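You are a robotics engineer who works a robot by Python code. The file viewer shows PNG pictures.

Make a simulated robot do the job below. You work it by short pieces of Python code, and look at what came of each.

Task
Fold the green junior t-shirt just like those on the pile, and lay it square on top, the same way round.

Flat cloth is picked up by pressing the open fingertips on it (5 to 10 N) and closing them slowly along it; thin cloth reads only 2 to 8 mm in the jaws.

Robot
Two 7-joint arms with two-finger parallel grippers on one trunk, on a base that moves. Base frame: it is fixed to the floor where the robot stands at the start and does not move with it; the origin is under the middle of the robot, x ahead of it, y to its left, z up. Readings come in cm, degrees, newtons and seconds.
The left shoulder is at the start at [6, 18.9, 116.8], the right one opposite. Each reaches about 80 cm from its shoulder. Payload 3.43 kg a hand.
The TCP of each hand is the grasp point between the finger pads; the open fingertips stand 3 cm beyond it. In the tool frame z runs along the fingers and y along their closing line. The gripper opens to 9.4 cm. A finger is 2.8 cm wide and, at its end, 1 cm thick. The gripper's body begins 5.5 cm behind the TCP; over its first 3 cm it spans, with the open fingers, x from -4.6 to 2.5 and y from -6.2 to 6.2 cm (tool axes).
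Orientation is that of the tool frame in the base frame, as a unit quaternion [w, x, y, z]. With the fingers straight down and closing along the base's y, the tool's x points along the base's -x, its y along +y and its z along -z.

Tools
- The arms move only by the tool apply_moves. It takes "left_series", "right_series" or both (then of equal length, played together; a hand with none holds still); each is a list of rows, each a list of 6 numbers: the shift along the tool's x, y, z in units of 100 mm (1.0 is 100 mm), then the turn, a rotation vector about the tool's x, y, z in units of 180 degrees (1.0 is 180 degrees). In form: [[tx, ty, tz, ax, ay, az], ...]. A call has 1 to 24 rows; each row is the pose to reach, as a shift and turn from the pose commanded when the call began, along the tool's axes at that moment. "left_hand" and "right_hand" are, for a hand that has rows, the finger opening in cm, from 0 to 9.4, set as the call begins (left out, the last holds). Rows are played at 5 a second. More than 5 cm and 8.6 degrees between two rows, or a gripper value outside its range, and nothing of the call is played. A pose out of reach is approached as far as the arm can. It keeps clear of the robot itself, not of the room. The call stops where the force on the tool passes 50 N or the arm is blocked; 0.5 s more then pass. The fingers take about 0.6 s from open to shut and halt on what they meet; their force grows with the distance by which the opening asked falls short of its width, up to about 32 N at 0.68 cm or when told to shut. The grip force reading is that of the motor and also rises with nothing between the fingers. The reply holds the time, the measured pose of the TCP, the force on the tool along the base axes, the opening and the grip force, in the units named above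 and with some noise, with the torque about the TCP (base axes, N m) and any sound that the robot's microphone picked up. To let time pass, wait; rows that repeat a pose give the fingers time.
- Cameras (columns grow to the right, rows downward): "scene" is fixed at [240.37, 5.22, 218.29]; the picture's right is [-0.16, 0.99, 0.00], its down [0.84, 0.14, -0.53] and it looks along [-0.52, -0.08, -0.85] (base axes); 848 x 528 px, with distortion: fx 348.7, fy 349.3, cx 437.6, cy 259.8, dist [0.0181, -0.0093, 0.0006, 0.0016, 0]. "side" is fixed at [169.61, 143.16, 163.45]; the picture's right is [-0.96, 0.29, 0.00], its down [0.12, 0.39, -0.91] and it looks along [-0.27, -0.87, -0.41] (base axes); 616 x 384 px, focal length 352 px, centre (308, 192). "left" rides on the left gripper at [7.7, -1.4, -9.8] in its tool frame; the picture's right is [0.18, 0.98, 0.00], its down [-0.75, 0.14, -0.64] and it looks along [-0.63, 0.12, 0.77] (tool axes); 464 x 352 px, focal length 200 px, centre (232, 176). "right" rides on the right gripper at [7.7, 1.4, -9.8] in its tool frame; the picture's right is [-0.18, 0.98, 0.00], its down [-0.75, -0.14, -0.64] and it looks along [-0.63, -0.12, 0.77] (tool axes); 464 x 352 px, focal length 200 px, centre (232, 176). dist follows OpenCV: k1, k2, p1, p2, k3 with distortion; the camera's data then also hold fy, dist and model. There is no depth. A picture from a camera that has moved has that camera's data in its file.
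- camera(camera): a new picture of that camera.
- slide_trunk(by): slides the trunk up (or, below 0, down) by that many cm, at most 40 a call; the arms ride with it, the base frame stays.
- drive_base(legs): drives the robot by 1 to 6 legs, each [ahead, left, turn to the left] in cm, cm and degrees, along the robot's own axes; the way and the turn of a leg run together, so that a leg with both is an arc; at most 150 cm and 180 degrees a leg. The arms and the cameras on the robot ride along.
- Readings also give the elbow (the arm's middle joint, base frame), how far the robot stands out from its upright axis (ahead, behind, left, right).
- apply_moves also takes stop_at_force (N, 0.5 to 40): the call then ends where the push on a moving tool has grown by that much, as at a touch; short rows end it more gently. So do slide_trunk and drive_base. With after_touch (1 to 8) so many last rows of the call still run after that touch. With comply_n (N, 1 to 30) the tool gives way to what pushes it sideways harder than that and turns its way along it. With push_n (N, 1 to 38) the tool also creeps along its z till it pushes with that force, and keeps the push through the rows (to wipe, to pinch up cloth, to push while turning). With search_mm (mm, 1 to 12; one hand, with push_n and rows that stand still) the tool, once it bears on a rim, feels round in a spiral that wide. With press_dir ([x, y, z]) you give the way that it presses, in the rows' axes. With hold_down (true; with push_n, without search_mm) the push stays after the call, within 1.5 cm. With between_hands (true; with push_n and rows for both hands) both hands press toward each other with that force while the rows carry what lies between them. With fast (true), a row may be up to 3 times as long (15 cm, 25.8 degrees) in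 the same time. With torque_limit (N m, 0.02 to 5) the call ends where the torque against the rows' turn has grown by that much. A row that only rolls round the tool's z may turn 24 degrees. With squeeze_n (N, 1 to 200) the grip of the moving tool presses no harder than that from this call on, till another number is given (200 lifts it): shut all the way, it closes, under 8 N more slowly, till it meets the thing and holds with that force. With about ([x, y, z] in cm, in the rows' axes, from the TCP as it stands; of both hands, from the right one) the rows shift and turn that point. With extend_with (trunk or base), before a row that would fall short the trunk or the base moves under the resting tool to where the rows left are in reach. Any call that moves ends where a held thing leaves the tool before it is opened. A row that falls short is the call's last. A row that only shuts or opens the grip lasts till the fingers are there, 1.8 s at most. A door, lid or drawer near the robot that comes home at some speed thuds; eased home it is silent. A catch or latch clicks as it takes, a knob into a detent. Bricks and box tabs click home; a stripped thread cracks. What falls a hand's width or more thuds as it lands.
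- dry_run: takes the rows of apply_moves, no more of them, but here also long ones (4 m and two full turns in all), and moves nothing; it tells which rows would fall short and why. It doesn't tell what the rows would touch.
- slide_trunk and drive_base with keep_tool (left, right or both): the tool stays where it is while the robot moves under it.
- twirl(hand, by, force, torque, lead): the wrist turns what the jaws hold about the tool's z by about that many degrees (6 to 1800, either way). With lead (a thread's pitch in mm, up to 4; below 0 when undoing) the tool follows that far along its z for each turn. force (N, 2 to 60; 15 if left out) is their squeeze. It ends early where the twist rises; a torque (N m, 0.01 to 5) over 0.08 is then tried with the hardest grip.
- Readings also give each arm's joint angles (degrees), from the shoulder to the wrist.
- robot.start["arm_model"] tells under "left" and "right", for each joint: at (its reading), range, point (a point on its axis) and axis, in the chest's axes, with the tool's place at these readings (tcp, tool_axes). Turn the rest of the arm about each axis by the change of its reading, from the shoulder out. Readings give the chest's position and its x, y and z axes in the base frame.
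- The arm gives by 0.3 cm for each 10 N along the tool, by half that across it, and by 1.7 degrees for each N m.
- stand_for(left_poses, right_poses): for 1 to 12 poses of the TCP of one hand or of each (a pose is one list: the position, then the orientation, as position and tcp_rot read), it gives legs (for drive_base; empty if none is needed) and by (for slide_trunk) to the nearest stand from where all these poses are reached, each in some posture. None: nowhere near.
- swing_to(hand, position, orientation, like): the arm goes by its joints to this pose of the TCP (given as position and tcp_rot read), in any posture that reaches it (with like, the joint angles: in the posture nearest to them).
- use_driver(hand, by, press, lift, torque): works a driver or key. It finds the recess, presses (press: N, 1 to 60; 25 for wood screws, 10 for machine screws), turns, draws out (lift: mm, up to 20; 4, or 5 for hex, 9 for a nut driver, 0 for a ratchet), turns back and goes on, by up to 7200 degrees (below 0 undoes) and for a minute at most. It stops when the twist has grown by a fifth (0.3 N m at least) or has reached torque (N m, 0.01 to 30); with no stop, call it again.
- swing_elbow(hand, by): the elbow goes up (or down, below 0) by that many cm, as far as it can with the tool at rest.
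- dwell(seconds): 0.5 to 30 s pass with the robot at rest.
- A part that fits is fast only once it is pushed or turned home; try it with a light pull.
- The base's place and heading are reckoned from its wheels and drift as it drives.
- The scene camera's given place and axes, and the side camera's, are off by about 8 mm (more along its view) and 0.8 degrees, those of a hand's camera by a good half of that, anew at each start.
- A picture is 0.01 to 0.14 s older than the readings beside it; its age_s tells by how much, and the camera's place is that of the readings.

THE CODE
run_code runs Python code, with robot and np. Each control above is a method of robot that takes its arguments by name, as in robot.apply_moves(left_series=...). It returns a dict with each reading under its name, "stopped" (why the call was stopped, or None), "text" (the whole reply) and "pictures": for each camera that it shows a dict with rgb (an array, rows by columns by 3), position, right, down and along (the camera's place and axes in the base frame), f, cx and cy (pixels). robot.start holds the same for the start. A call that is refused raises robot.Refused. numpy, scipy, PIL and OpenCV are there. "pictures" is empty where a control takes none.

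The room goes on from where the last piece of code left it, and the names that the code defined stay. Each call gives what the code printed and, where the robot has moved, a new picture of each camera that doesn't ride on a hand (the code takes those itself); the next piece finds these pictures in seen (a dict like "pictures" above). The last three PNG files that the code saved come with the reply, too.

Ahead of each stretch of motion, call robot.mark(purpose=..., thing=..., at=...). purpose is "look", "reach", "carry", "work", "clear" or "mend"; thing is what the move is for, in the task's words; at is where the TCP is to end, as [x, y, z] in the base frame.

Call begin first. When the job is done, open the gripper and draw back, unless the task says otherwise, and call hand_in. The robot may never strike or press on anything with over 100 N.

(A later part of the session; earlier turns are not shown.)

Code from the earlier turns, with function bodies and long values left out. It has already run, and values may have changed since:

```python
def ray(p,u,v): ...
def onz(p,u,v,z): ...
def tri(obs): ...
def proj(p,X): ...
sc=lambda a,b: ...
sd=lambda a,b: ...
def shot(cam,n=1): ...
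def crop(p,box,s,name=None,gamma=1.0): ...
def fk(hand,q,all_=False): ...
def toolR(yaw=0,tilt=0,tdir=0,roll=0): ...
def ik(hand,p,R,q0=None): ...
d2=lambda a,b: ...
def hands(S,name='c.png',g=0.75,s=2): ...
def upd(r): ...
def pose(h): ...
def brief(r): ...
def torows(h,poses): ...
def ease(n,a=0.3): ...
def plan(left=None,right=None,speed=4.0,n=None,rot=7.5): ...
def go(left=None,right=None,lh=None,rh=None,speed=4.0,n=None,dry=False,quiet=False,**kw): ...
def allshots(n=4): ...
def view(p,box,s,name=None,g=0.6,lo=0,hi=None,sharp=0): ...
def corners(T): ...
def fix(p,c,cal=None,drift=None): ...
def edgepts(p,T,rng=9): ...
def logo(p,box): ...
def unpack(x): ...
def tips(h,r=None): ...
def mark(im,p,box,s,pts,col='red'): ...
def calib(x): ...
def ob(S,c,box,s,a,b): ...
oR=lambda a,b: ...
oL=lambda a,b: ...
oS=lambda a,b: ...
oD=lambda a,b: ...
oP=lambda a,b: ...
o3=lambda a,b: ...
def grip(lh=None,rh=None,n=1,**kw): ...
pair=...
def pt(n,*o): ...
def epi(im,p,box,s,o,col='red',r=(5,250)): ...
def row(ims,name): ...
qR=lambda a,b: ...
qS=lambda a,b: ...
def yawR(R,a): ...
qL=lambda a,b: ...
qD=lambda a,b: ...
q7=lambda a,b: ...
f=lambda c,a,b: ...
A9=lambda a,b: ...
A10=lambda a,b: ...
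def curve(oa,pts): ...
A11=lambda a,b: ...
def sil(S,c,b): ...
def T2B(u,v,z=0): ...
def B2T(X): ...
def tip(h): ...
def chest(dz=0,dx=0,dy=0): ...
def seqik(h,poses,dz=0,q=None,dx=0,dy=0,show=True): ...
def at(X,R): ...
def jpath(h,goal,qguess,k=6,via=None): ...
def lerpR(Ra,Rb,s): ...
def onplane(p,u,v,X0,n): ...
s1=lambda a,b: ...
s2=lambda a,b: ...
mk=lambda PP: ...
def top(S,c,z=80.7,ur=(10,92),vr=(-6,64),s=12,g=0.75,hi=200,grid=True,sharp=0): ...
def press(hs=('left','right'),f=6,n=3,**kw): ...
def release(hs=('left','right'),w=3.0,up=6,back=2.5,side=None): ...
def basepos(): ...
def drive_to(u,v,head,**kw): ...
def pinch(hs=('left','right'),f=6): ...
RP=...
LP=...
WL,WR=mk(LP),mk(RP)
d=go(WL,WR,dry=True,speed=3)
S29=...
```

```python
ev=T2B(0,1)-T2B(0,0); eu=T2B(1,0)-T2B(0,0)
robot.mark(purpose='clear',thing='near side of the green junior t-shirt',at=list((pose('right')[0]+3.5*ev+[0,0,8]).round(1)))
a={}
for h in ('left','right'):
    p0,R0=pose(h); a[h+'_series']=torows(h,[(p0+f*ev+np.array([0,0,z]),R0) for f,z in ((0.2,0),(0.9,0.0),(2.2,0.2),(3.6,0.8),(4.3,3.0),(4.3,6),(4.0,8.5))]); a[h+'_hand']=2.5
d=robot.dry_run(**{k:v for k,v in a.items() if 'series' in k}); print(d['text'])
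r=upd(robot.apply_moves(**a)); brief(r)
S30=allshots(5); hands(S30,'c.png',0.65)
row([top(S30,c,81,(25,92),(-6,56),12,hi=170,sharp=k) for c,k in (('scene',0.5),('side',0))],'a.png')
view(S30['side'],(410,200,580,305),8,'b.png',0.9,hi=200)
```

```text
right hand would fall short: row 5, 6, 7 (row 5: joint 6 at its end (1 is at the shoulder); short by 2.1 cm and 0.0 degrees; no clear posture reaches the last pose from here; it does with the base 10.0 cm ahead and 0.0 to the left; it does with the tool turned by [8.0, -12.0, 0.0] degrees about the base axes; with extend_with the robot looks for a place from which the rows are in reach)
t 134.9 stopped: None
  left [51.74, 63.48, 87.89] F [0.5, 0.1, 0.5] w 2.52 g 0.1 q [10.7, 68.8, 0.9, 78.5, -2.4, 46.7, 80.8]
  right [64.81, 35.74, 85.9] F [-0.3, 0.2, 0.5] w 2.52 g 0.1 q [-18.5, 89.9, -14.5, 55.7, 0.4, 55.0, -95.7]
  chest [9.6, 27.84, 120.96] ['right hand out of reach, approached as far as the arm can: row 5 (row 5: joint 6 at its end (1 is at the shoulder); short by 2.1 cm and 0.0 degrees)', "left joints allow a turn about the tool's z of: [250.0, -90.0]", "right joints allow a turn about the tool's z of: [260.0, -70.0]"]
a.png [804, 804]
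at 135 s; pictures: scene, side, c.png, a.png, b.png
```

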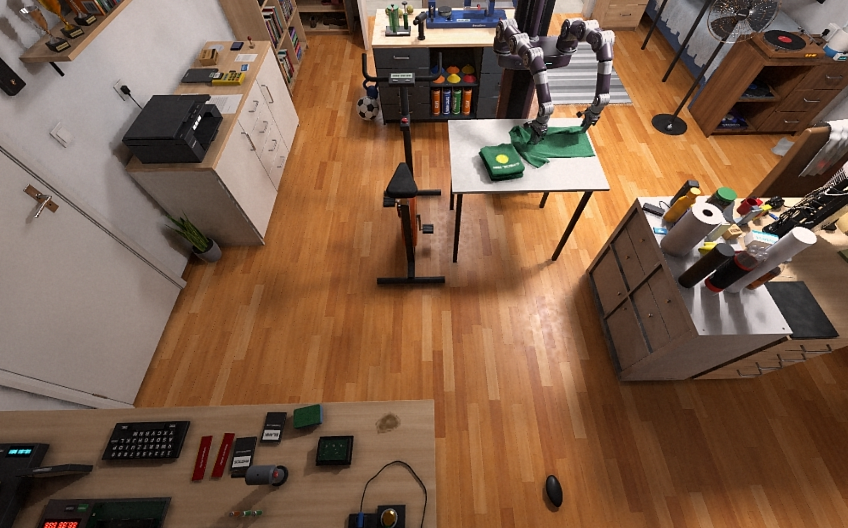

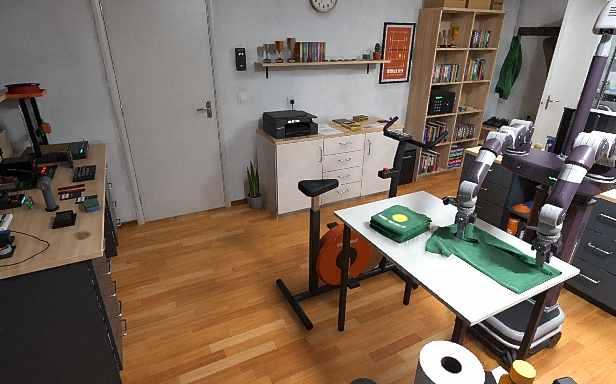

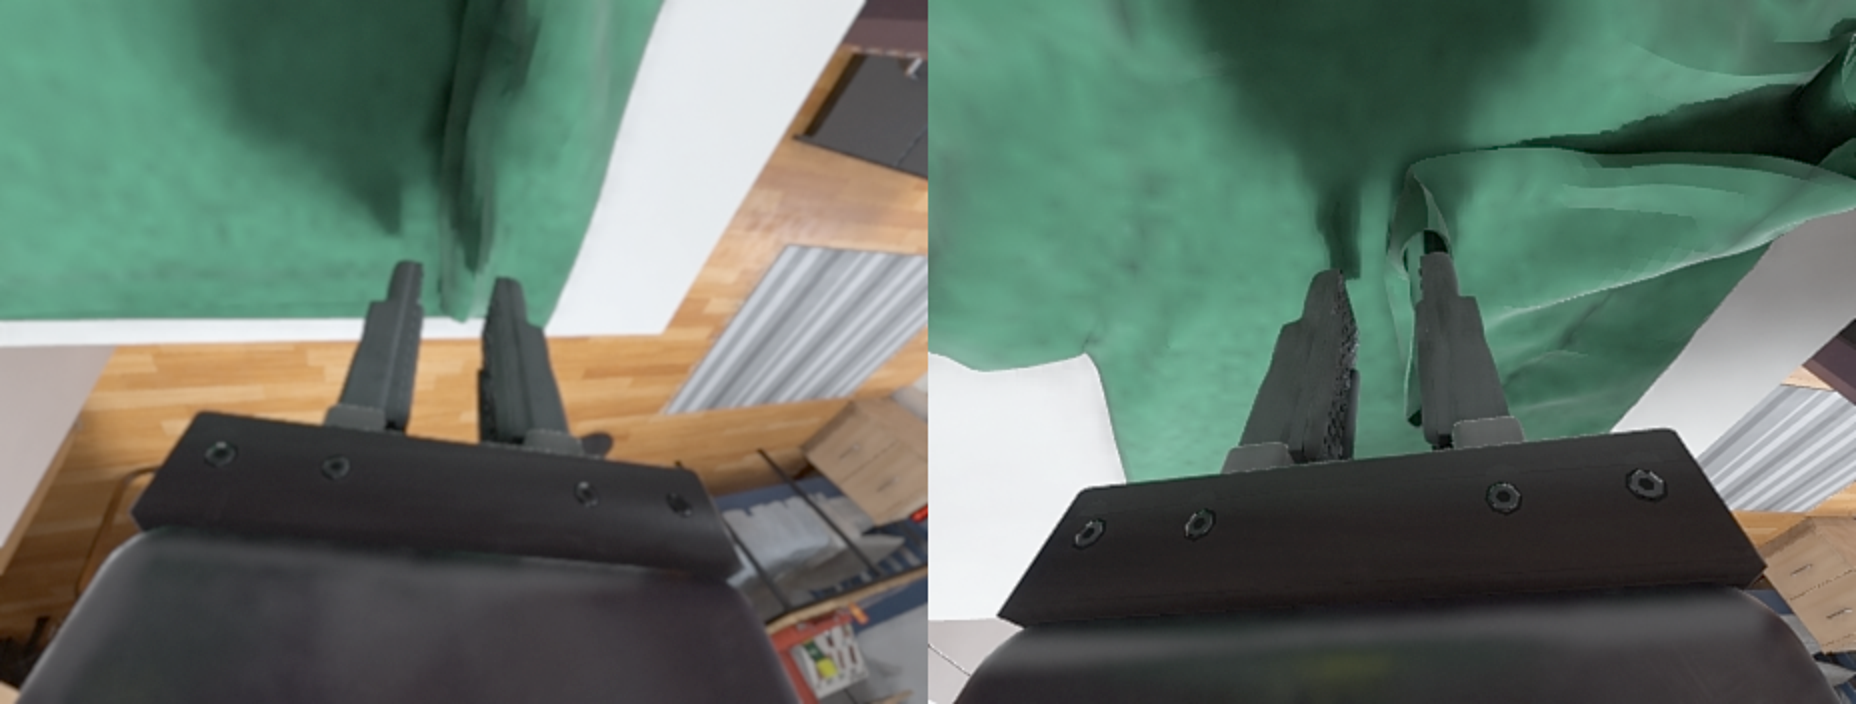

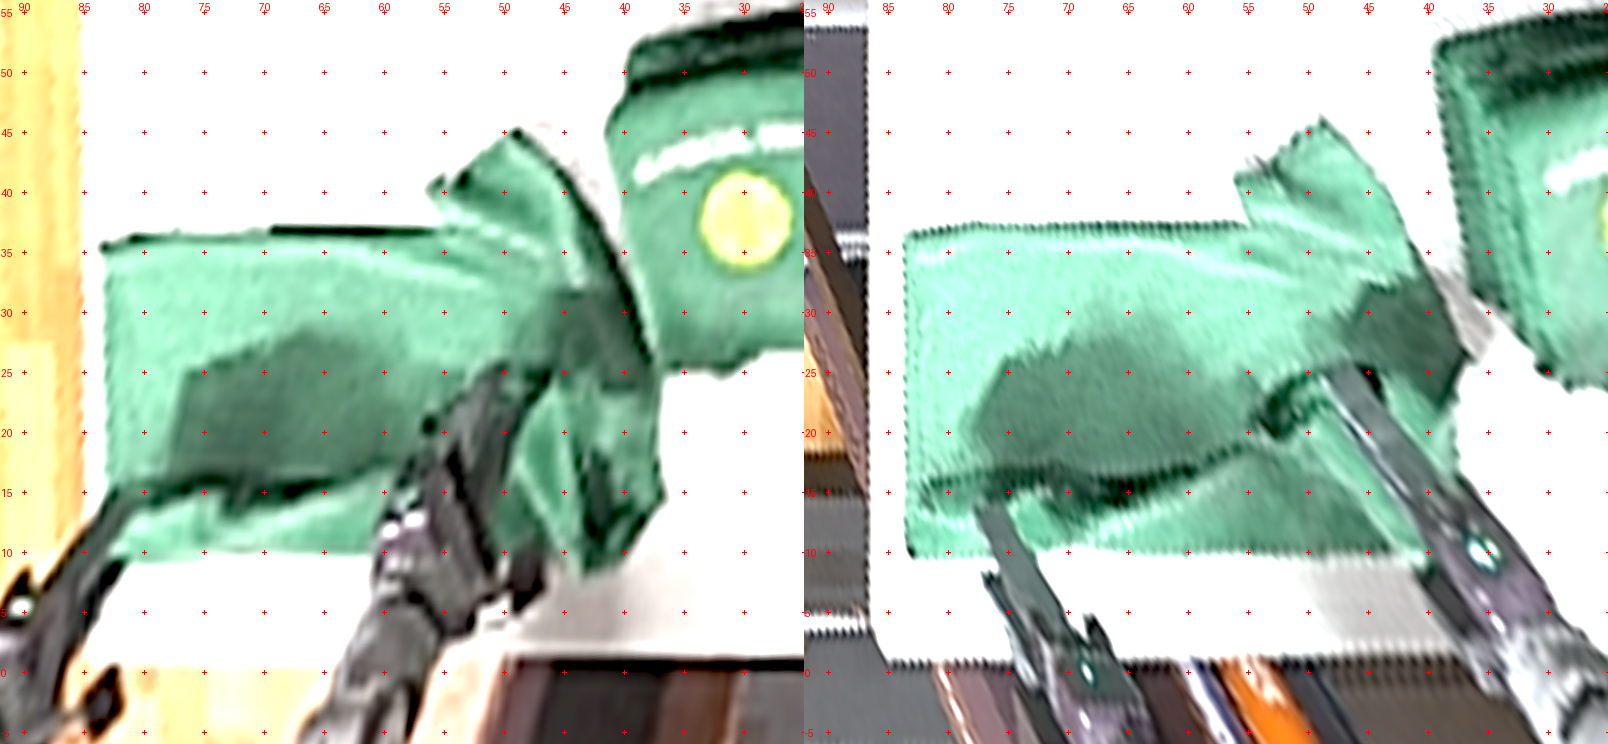

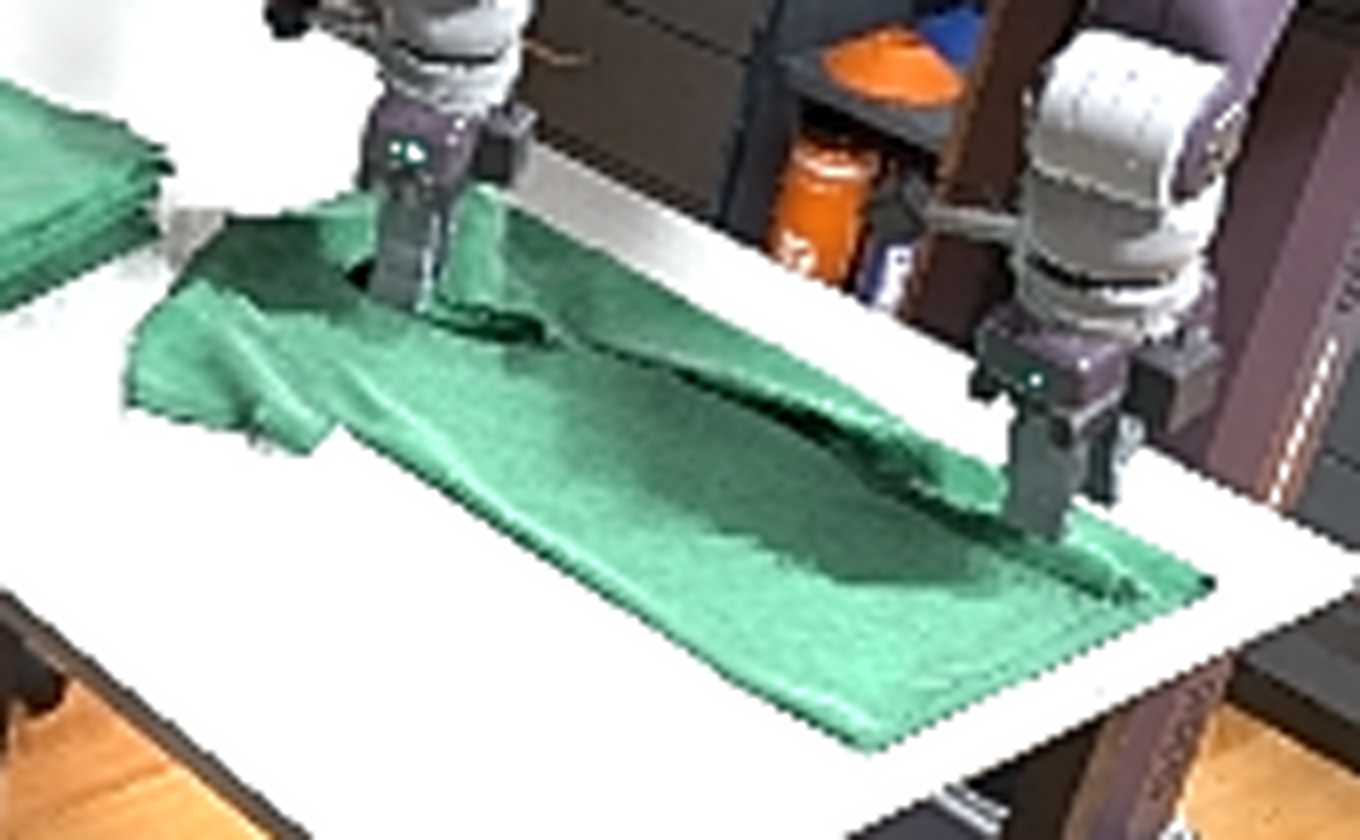

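```python
print(B2T(tip('right')),tip('right')[2],B2T(tip('left')),tip('left')[2])
WR=mk([(50.2,28.0,82.7,124,4,28),(50.4,30.0,83.6,124,12,28),(50.5,31,92,115,14,28)])
WL=mk([(79.7,18.5,86.5,100,10,195),(80,20.5,89,100,5,195),(80.5,24,92,100,0,195)])
d=go(WL,WR,dry=True,speed=2.6)
if 'every row' in d['text']:
    go(WL,WR,speed=2.6)
    S31=allshots(3)
    robot.mark(purpose='reach',thing='far sleeve and hem corner of the green junior t-shirt',at=list(T2B(52,42,95).round(1)))
    drive_to(53,-19,22)
    S32=allshots(5); hands(S31,'b.png',0.65); hands(S32,'c.png',0.65)
    row([top(S32,c,81,(25,92),(-6,56),12,hi=170,sharp=k) for c,k in (('scene',0.5),('side',0))],'a.png')
    print(B2T(tip('right')),B2T(tip('left')))
```

```text
[49.87941054 25.98393188] 82.91774690278575 [79.51718888 17.52354733] 84.99419016994305
7 rows: every row is in reach
t 137.1 stopped: None
  left [57.16, 65.41, 94.94] F [-0.3, -0.3, 0.4] w 2.52 g 0.1 q [11.3, 58.6, 0.1, 82.6, 0.2, 38.8, 78.1]
  right [68.72, 36.78, 95.01] F [-0.4, 0.1, 0.8] w 2.52 g 0.0 q [-17.6, 69.2, -11.6, 78.6, -0.4, 29.4, -86.9]
  chest [9.63, 27.86, 120.96] ["left joints allow a turn about the tool's z of: [250.0, -90.0]", "right joints allow a turn about the tool's z of: [260.0, -80.0]"]
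t 139.0 stopped: None
  left [59.12, 77.29, 95.0] F [-0.1, -0.4, 0.3] w 2.52 g 0.1 q [11.4, 58.5, 0.1, 82.7, 0.2, 38.7, 78.0]
  right [76.04, 51.45, 94.98] F [-0.6, -0.4, 0.7] w 2.52 g 0.0 q [-17.6, 69.2, -11.6, 78.6, 0.1, 29.3, -86.8]
  chest [19.89, 31.12, 120.97] []
  base (array([ 53.10861491, -19.11783457]), 21.4)
a.png [804, 804]
[63.81838868 40.75590082] [91.85966104 27.99306957]
at 139 s; pictures: scene, side, b.png, c.png, a.png
```

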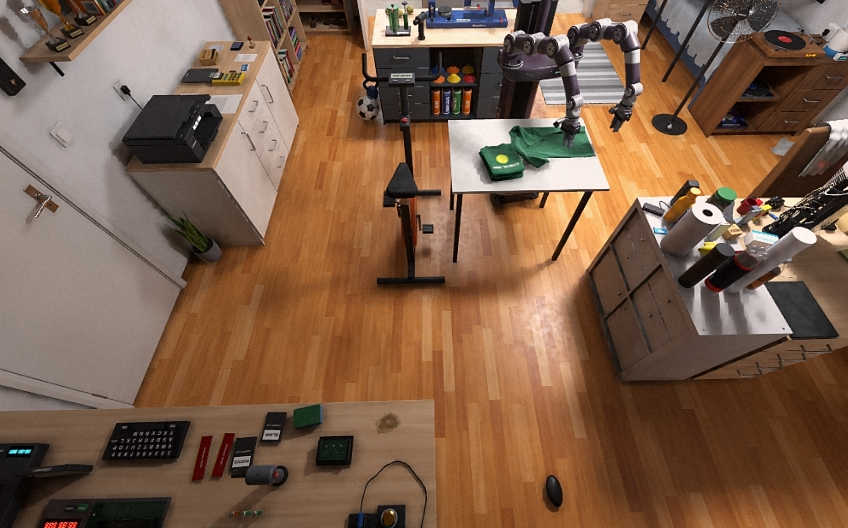

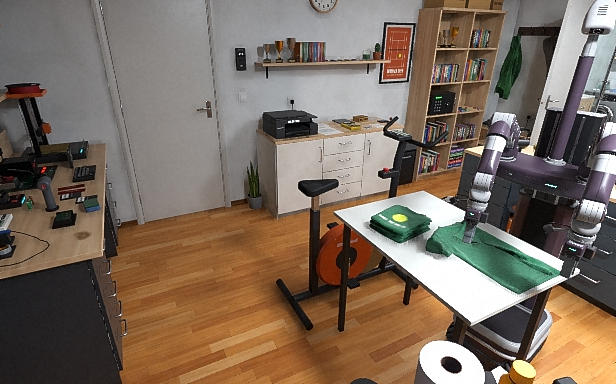

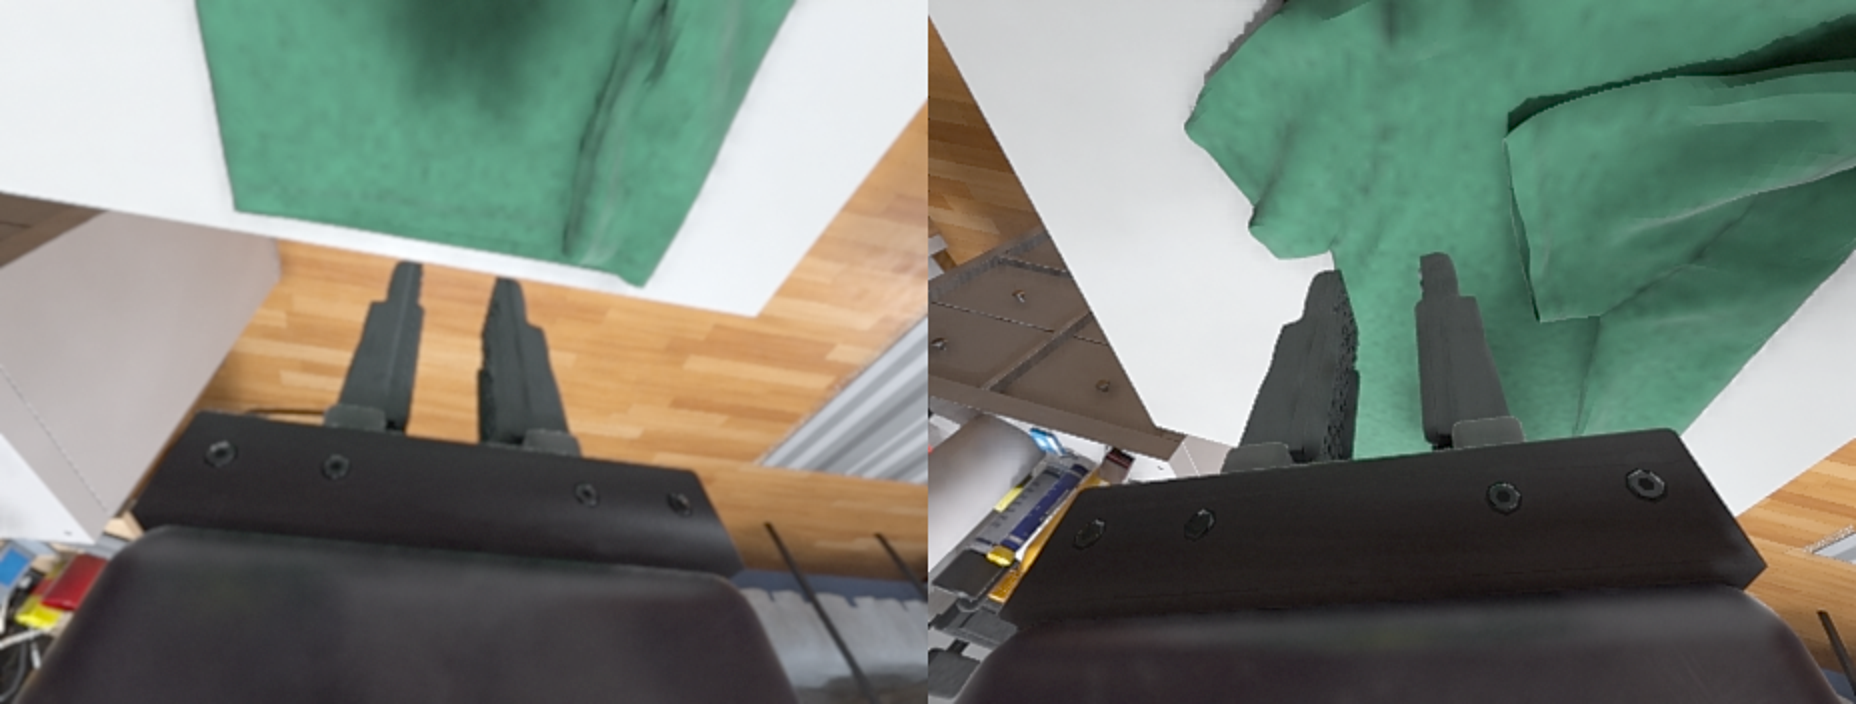

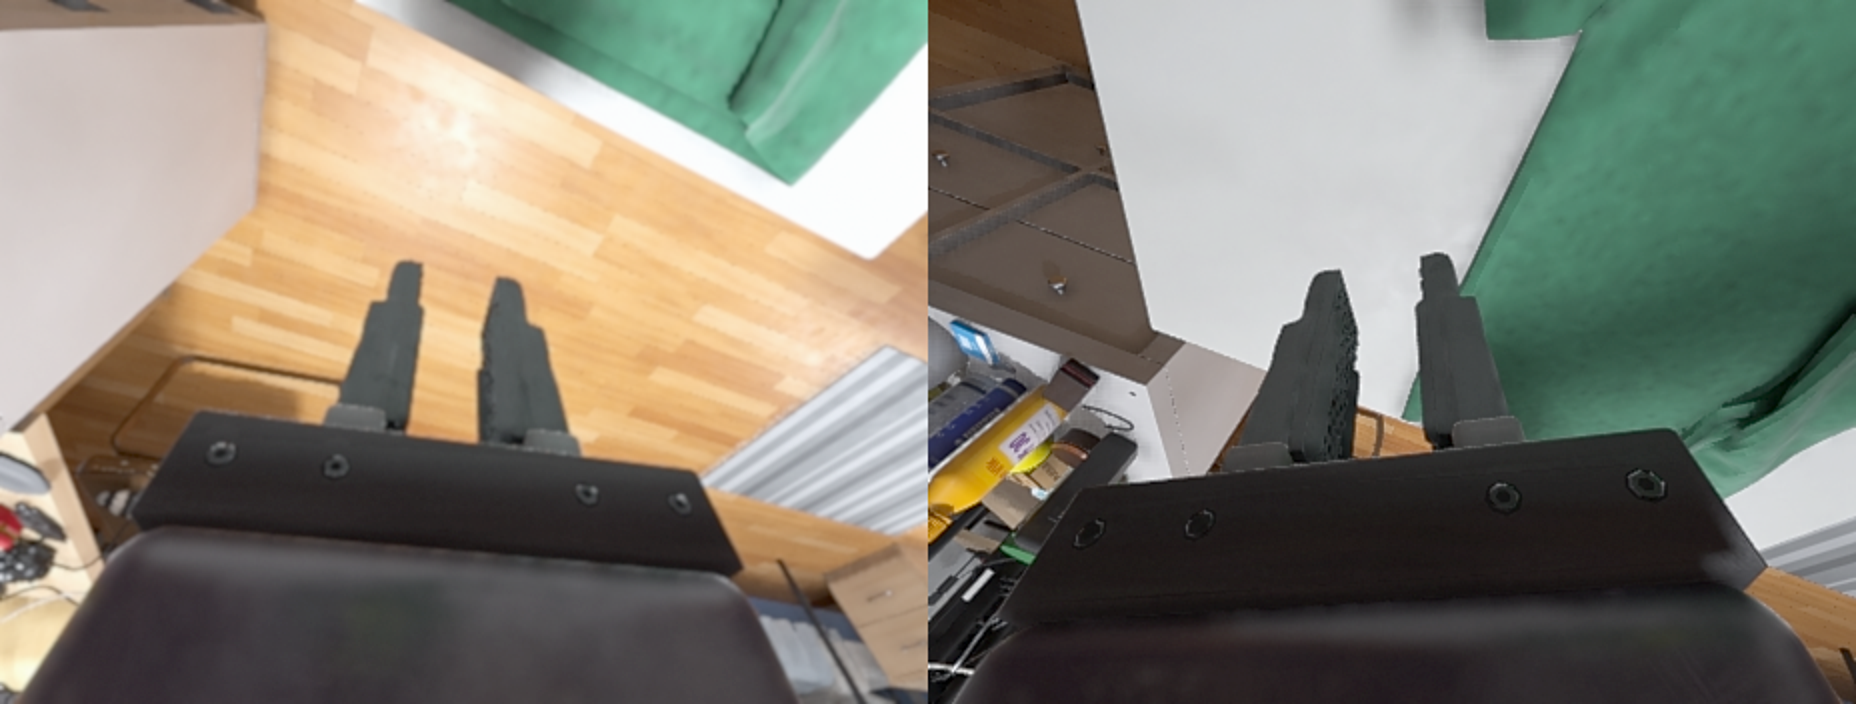

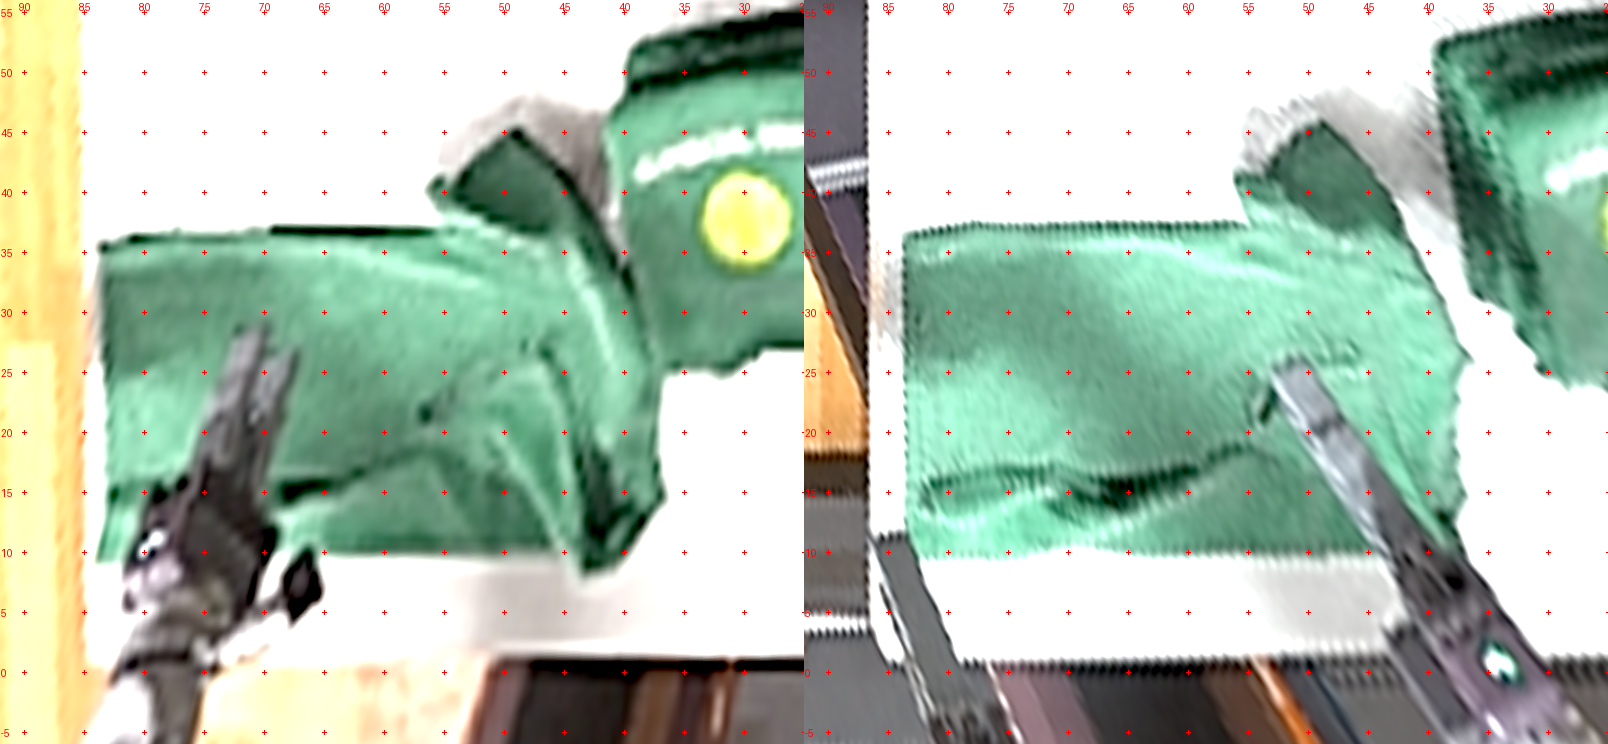

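```python
import inspect
S33=allshots(3)
print(S33.keys())
hands(S33,'h.png',1.0)
```

```text
dict_keys(['scene', 'side', 'left', 'right'])
at 139 s; pictures: h.png
```

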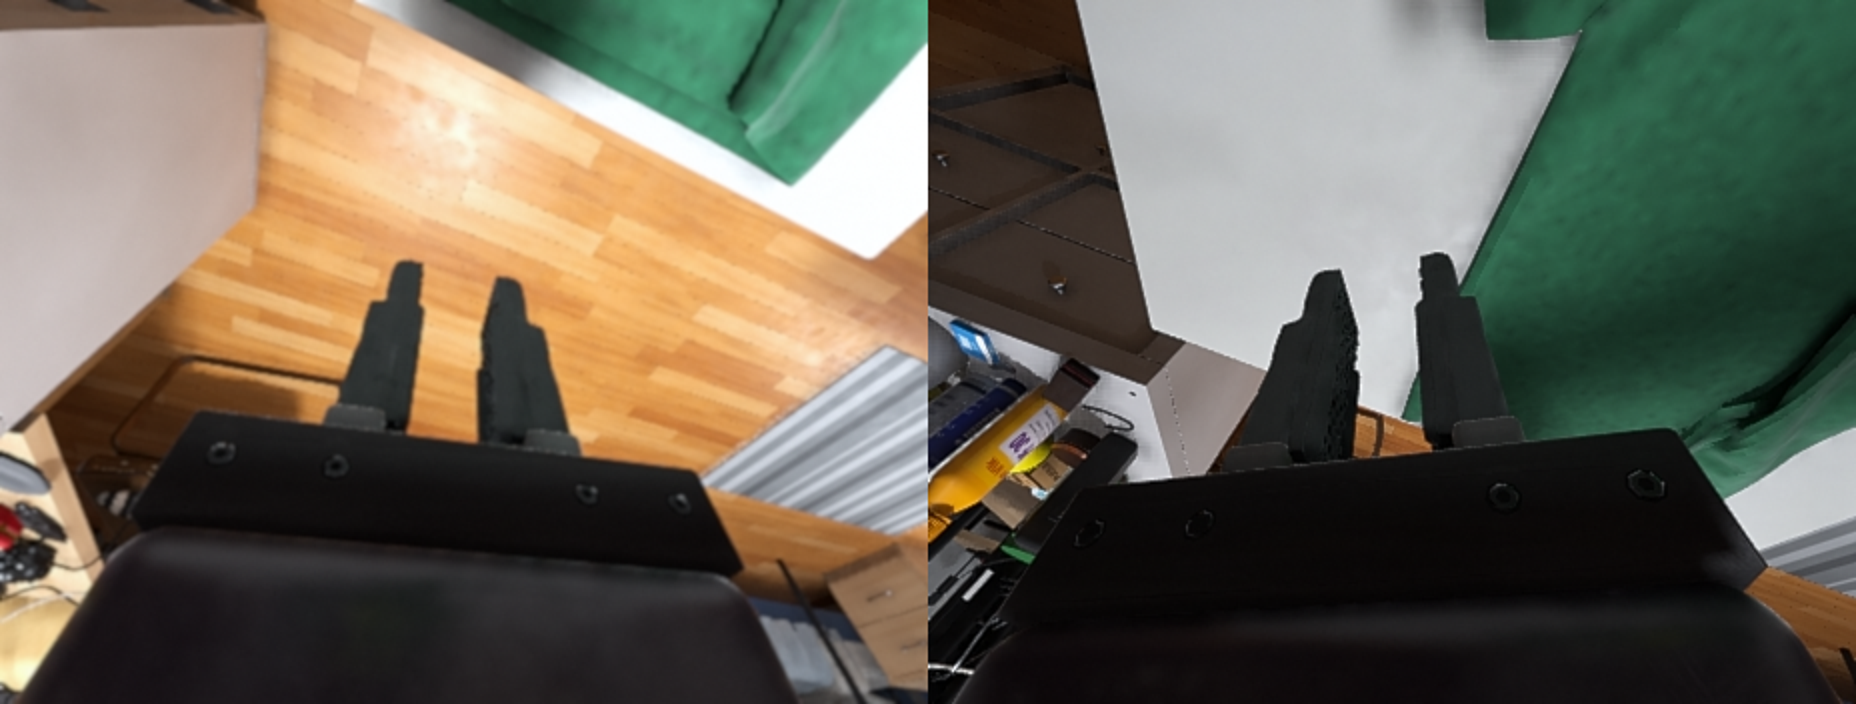

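```python
pair(S33,'p.png')
a=top(S33,'right',80.7,(30,92),(0,62),14); b=top(S33,'left',80.7,(30,92),(0,62),14)
row([a,b],'t.png')
a=top(S33,'scene',80.7,(10,92),(-4,64),11); b=top(S33,'side',80.7,(10,92),(-4,64),11)
row([a,b],'t2.png')
```

```text
t.png [868, 868]
t2.png [902, 902]
at 139 s; pictures: p.png, t.png, t2.png
```

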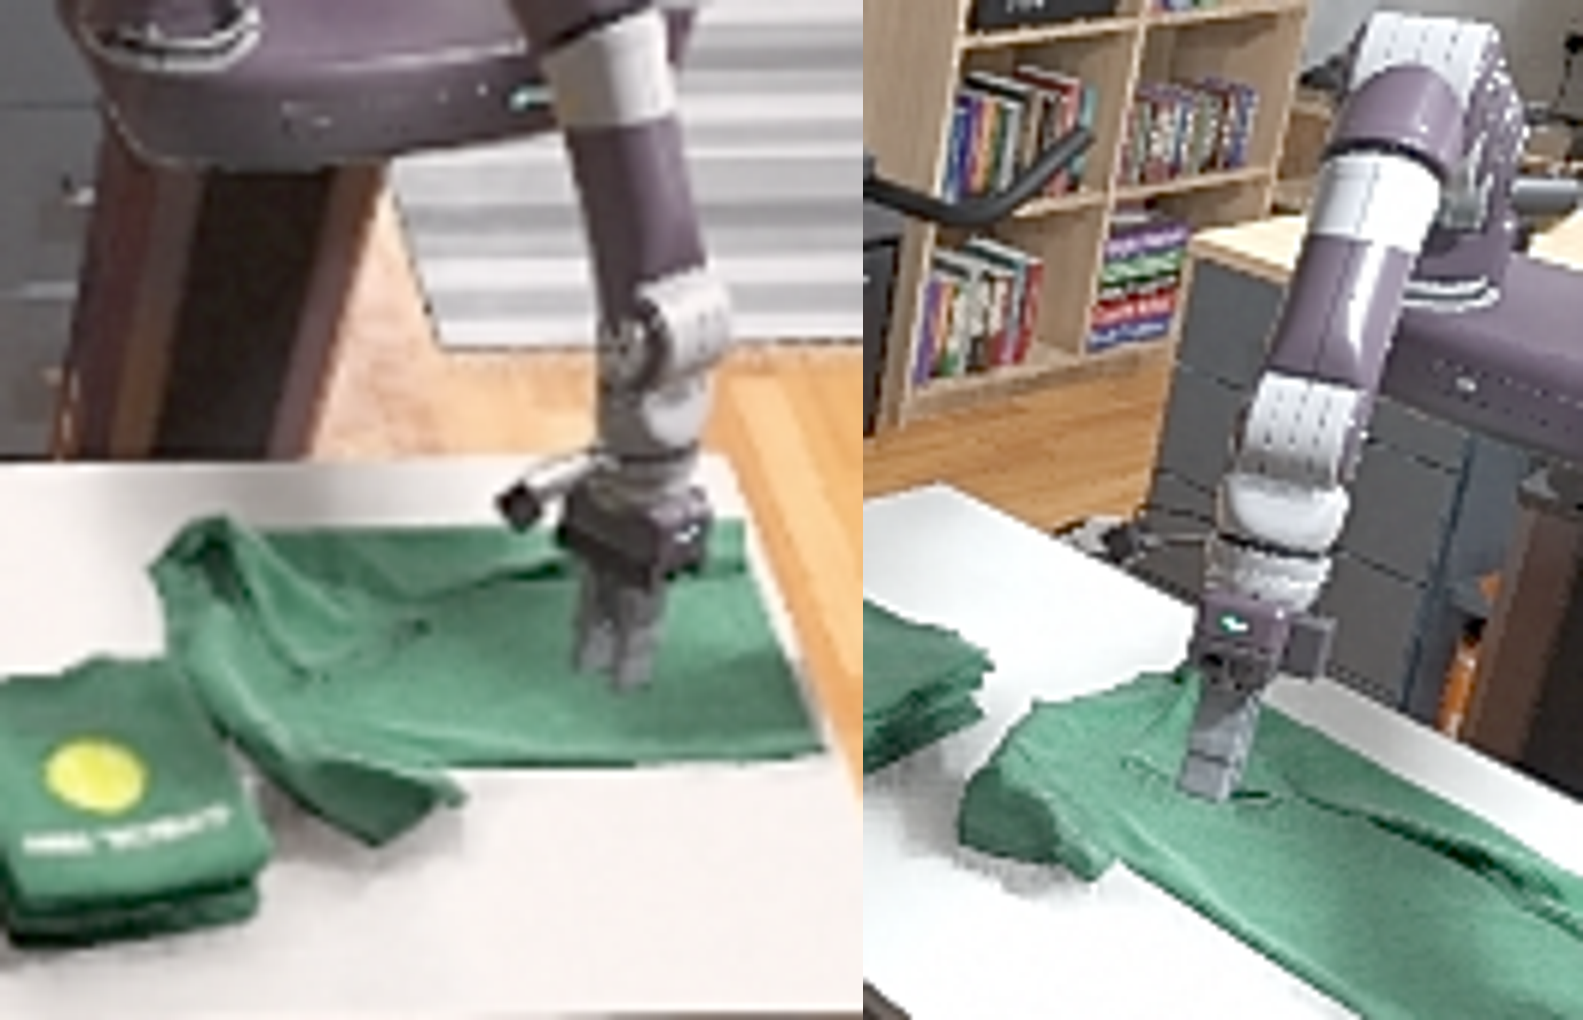

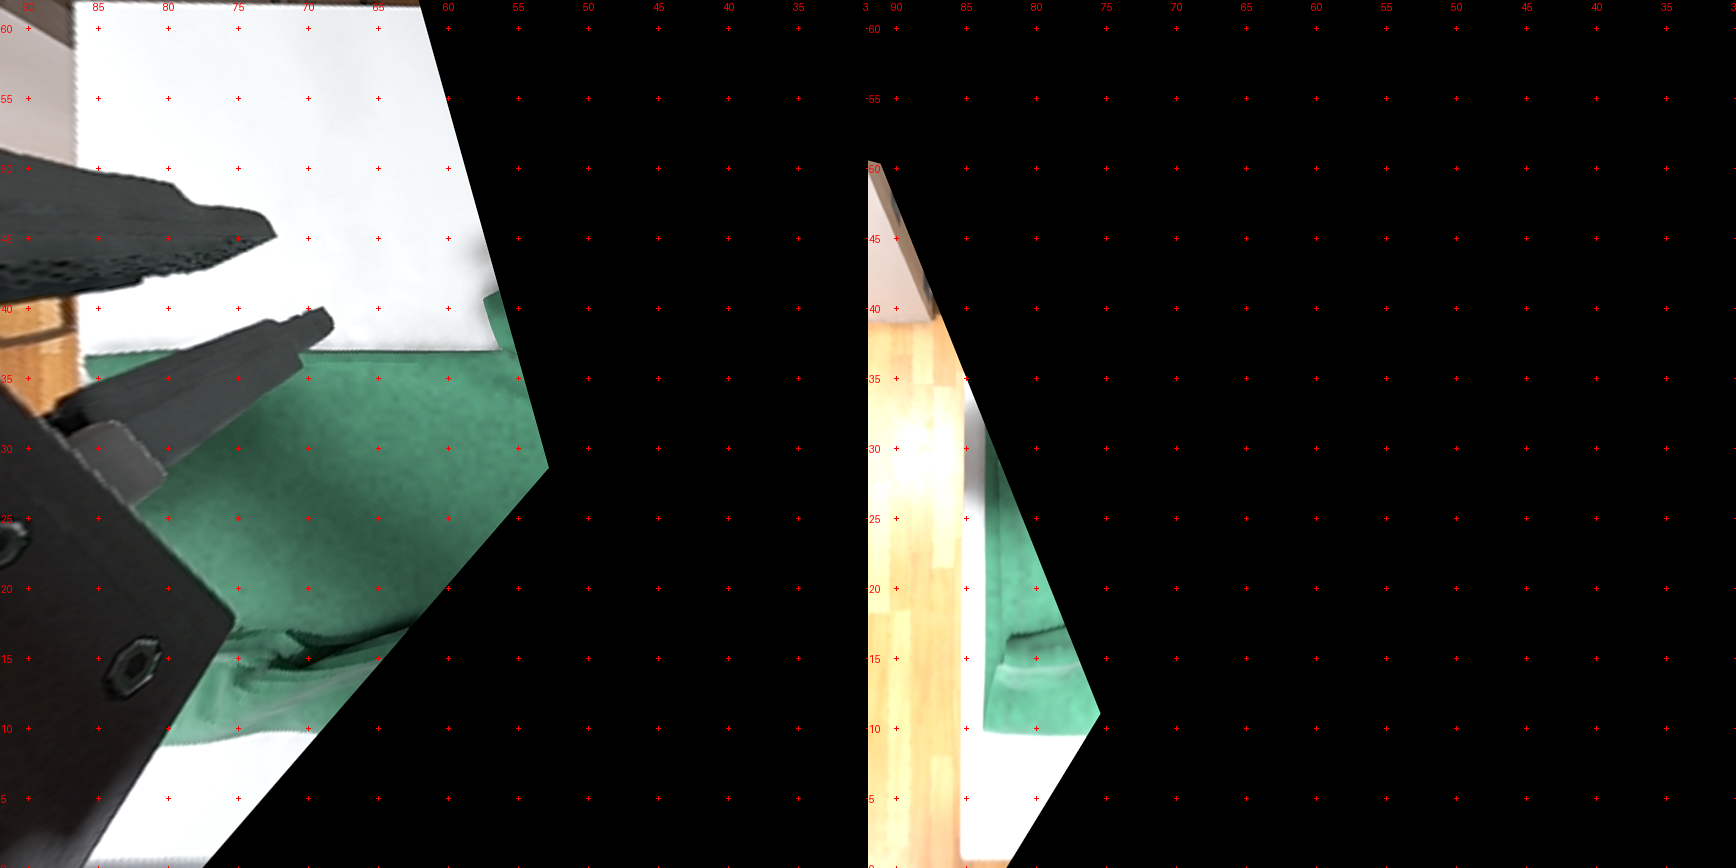

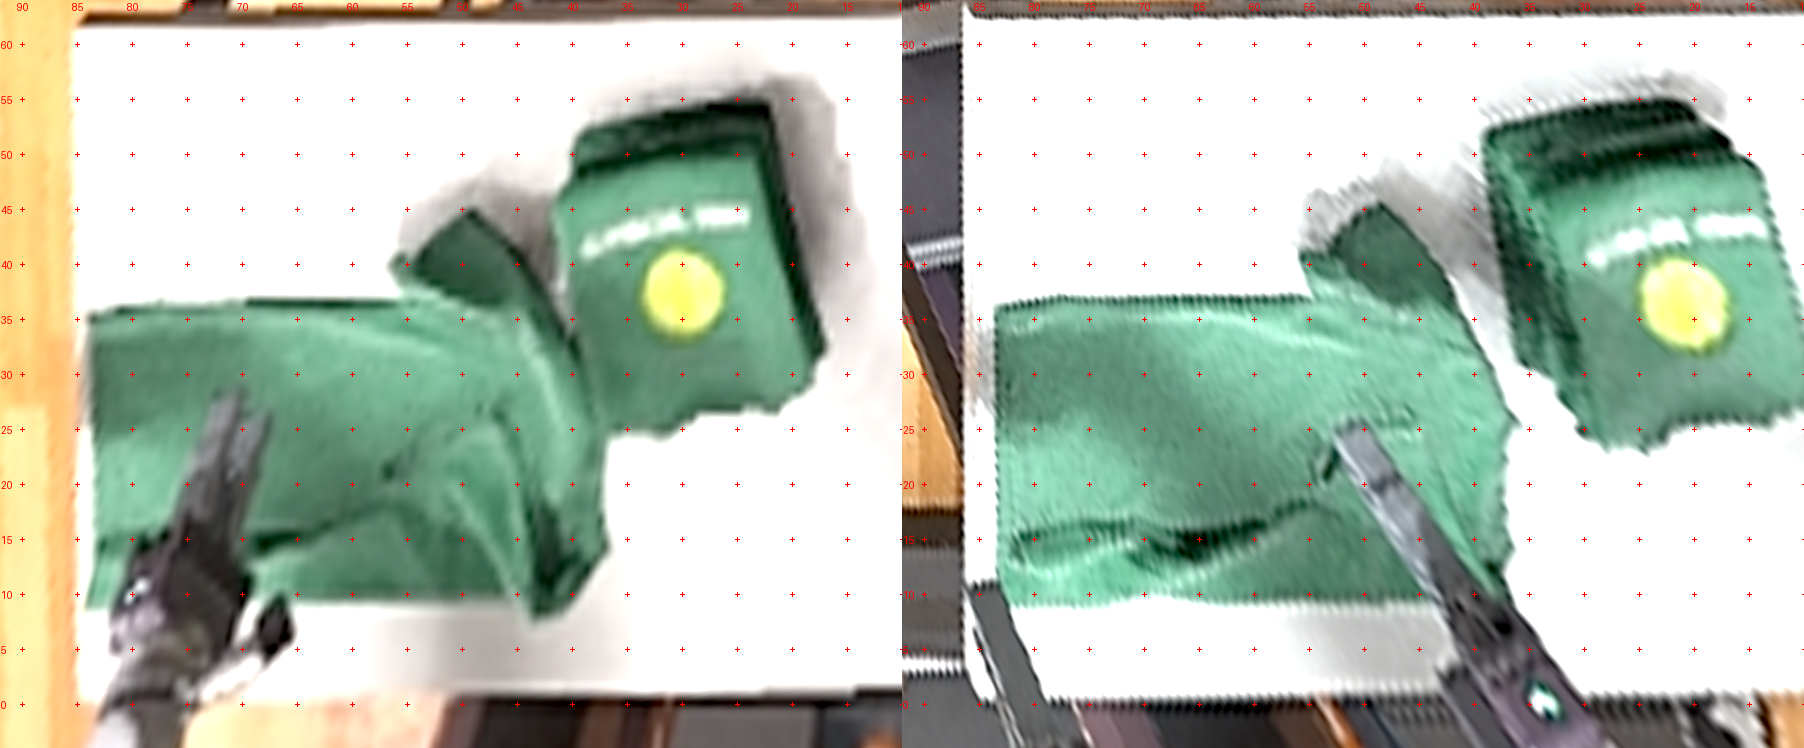

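```python
PL=[(83.5,34.0,88,103,4,20),(80.6,35.0,84.0,100,2,20)]
PR=[(54,42.3,88,130,8,30),(51.1,42.5,84.0,132,4,30)]
d=go(mk(PL),mk(PR),dry=True)
d=go(mk(PL+[(80.6,35.0,80.5,100,0,20)]),mk(PR+[(51.1,42.5,80.5,132,0,30)]),dry=True)
seqik('right',mk(PR+[(51.1,42.5,80.5,132,0,30)]));seqik('left',mk(PL+[(80.6,35.0,80.5,100,0,20)]));
```

```text
5 rows: every row is in reach
6 rows: every row is in reach
right [79.5 42.3 91. ] err 0.0 [  -8.   74.  -11.   76.    0.   33. -101.]
right [80.4 39.6 87. ] err 0.0 [  -5.   81.  -11.   69.    0.   37. -106.]
right [80.6 39.7 83.5] err 0.0 [  -5.   91.  -12.   56.   -0.   45. -105.]
left [66.3 70.  91. ] err 0.0 [ 0. 67. -0. 75.  0. 35. 81.]
left [67.9 67.4 87. ] err 0.0 [-3. 75. -1. 67. -0. 38. 81.]
left [68.  67.4 83.5] err 0.0 [-3. 83. -3. 59.  0. 41. 81.]
at 139 s; pictures: scene, side
```

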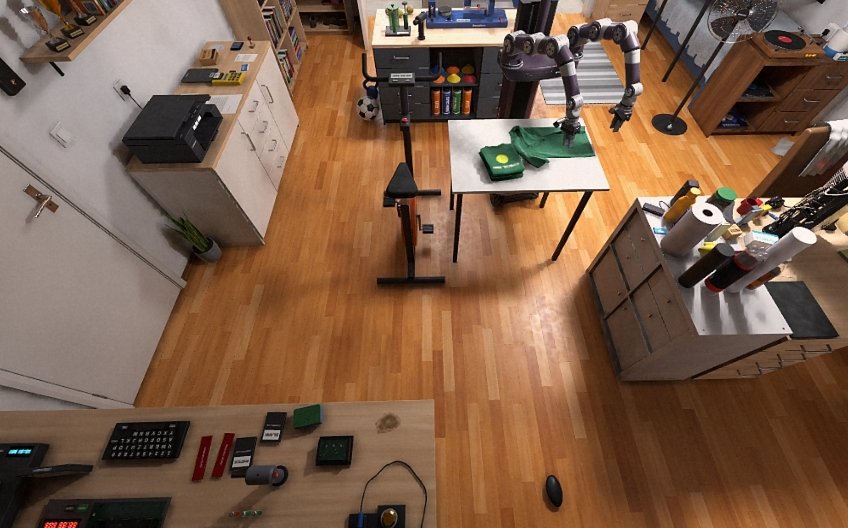

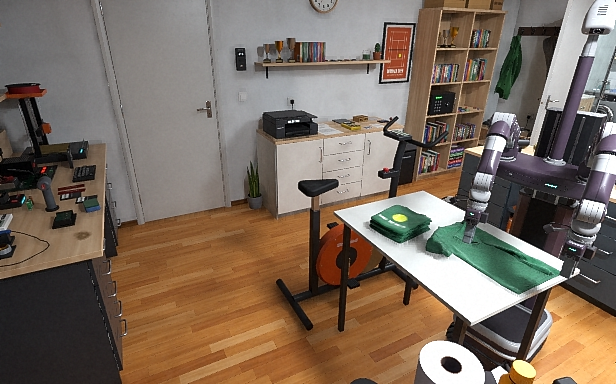

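```python
robot.mark(purpose='reach',thing='green junior t-shirt (far sleeve end and far side at the hem)',at=[float(x) for x in T2B(51.1,42.5,84).round(1)])
r=go(mk(PL),mk(PR),lh=4.6,rh=4.6,speed=3.5)
S34=allshots(3)
hands(S34,'h.png',0.8)
a=top(S34,'right',80.7,(35,70),(20,55),24); b=top(S34,'left',80.7,(60,95),(15,50),24)
row([b,a],'t.png')
```

```text
t 141.3 stopped: None
  left [67.95, 67.44, 86.96] F [-0.2, -0.3, 0.1] w 4.62 g 0.0 q [-3.1, 74.4, -0.2, 66.4, 0.0, 37.2, 81.4]
  right [80.44, 39.67, 86.95] F [-0.4, -0.1, 0.6] w 4.62 g 0.1 q [-4.7, 80.1, -9.2, 68.0, 0.7, 37.1, -106.1]
  chest [19.96, 31.07, 120.96] ["left joints allow a turn about the tool's z of: [250.0, -90.0]", "right joints allow a turn about the tool's z of: [270.0, -60.0]"]
t.png [840, 840]
at 141 s; pictures: scene, side, h.png, t.png
```

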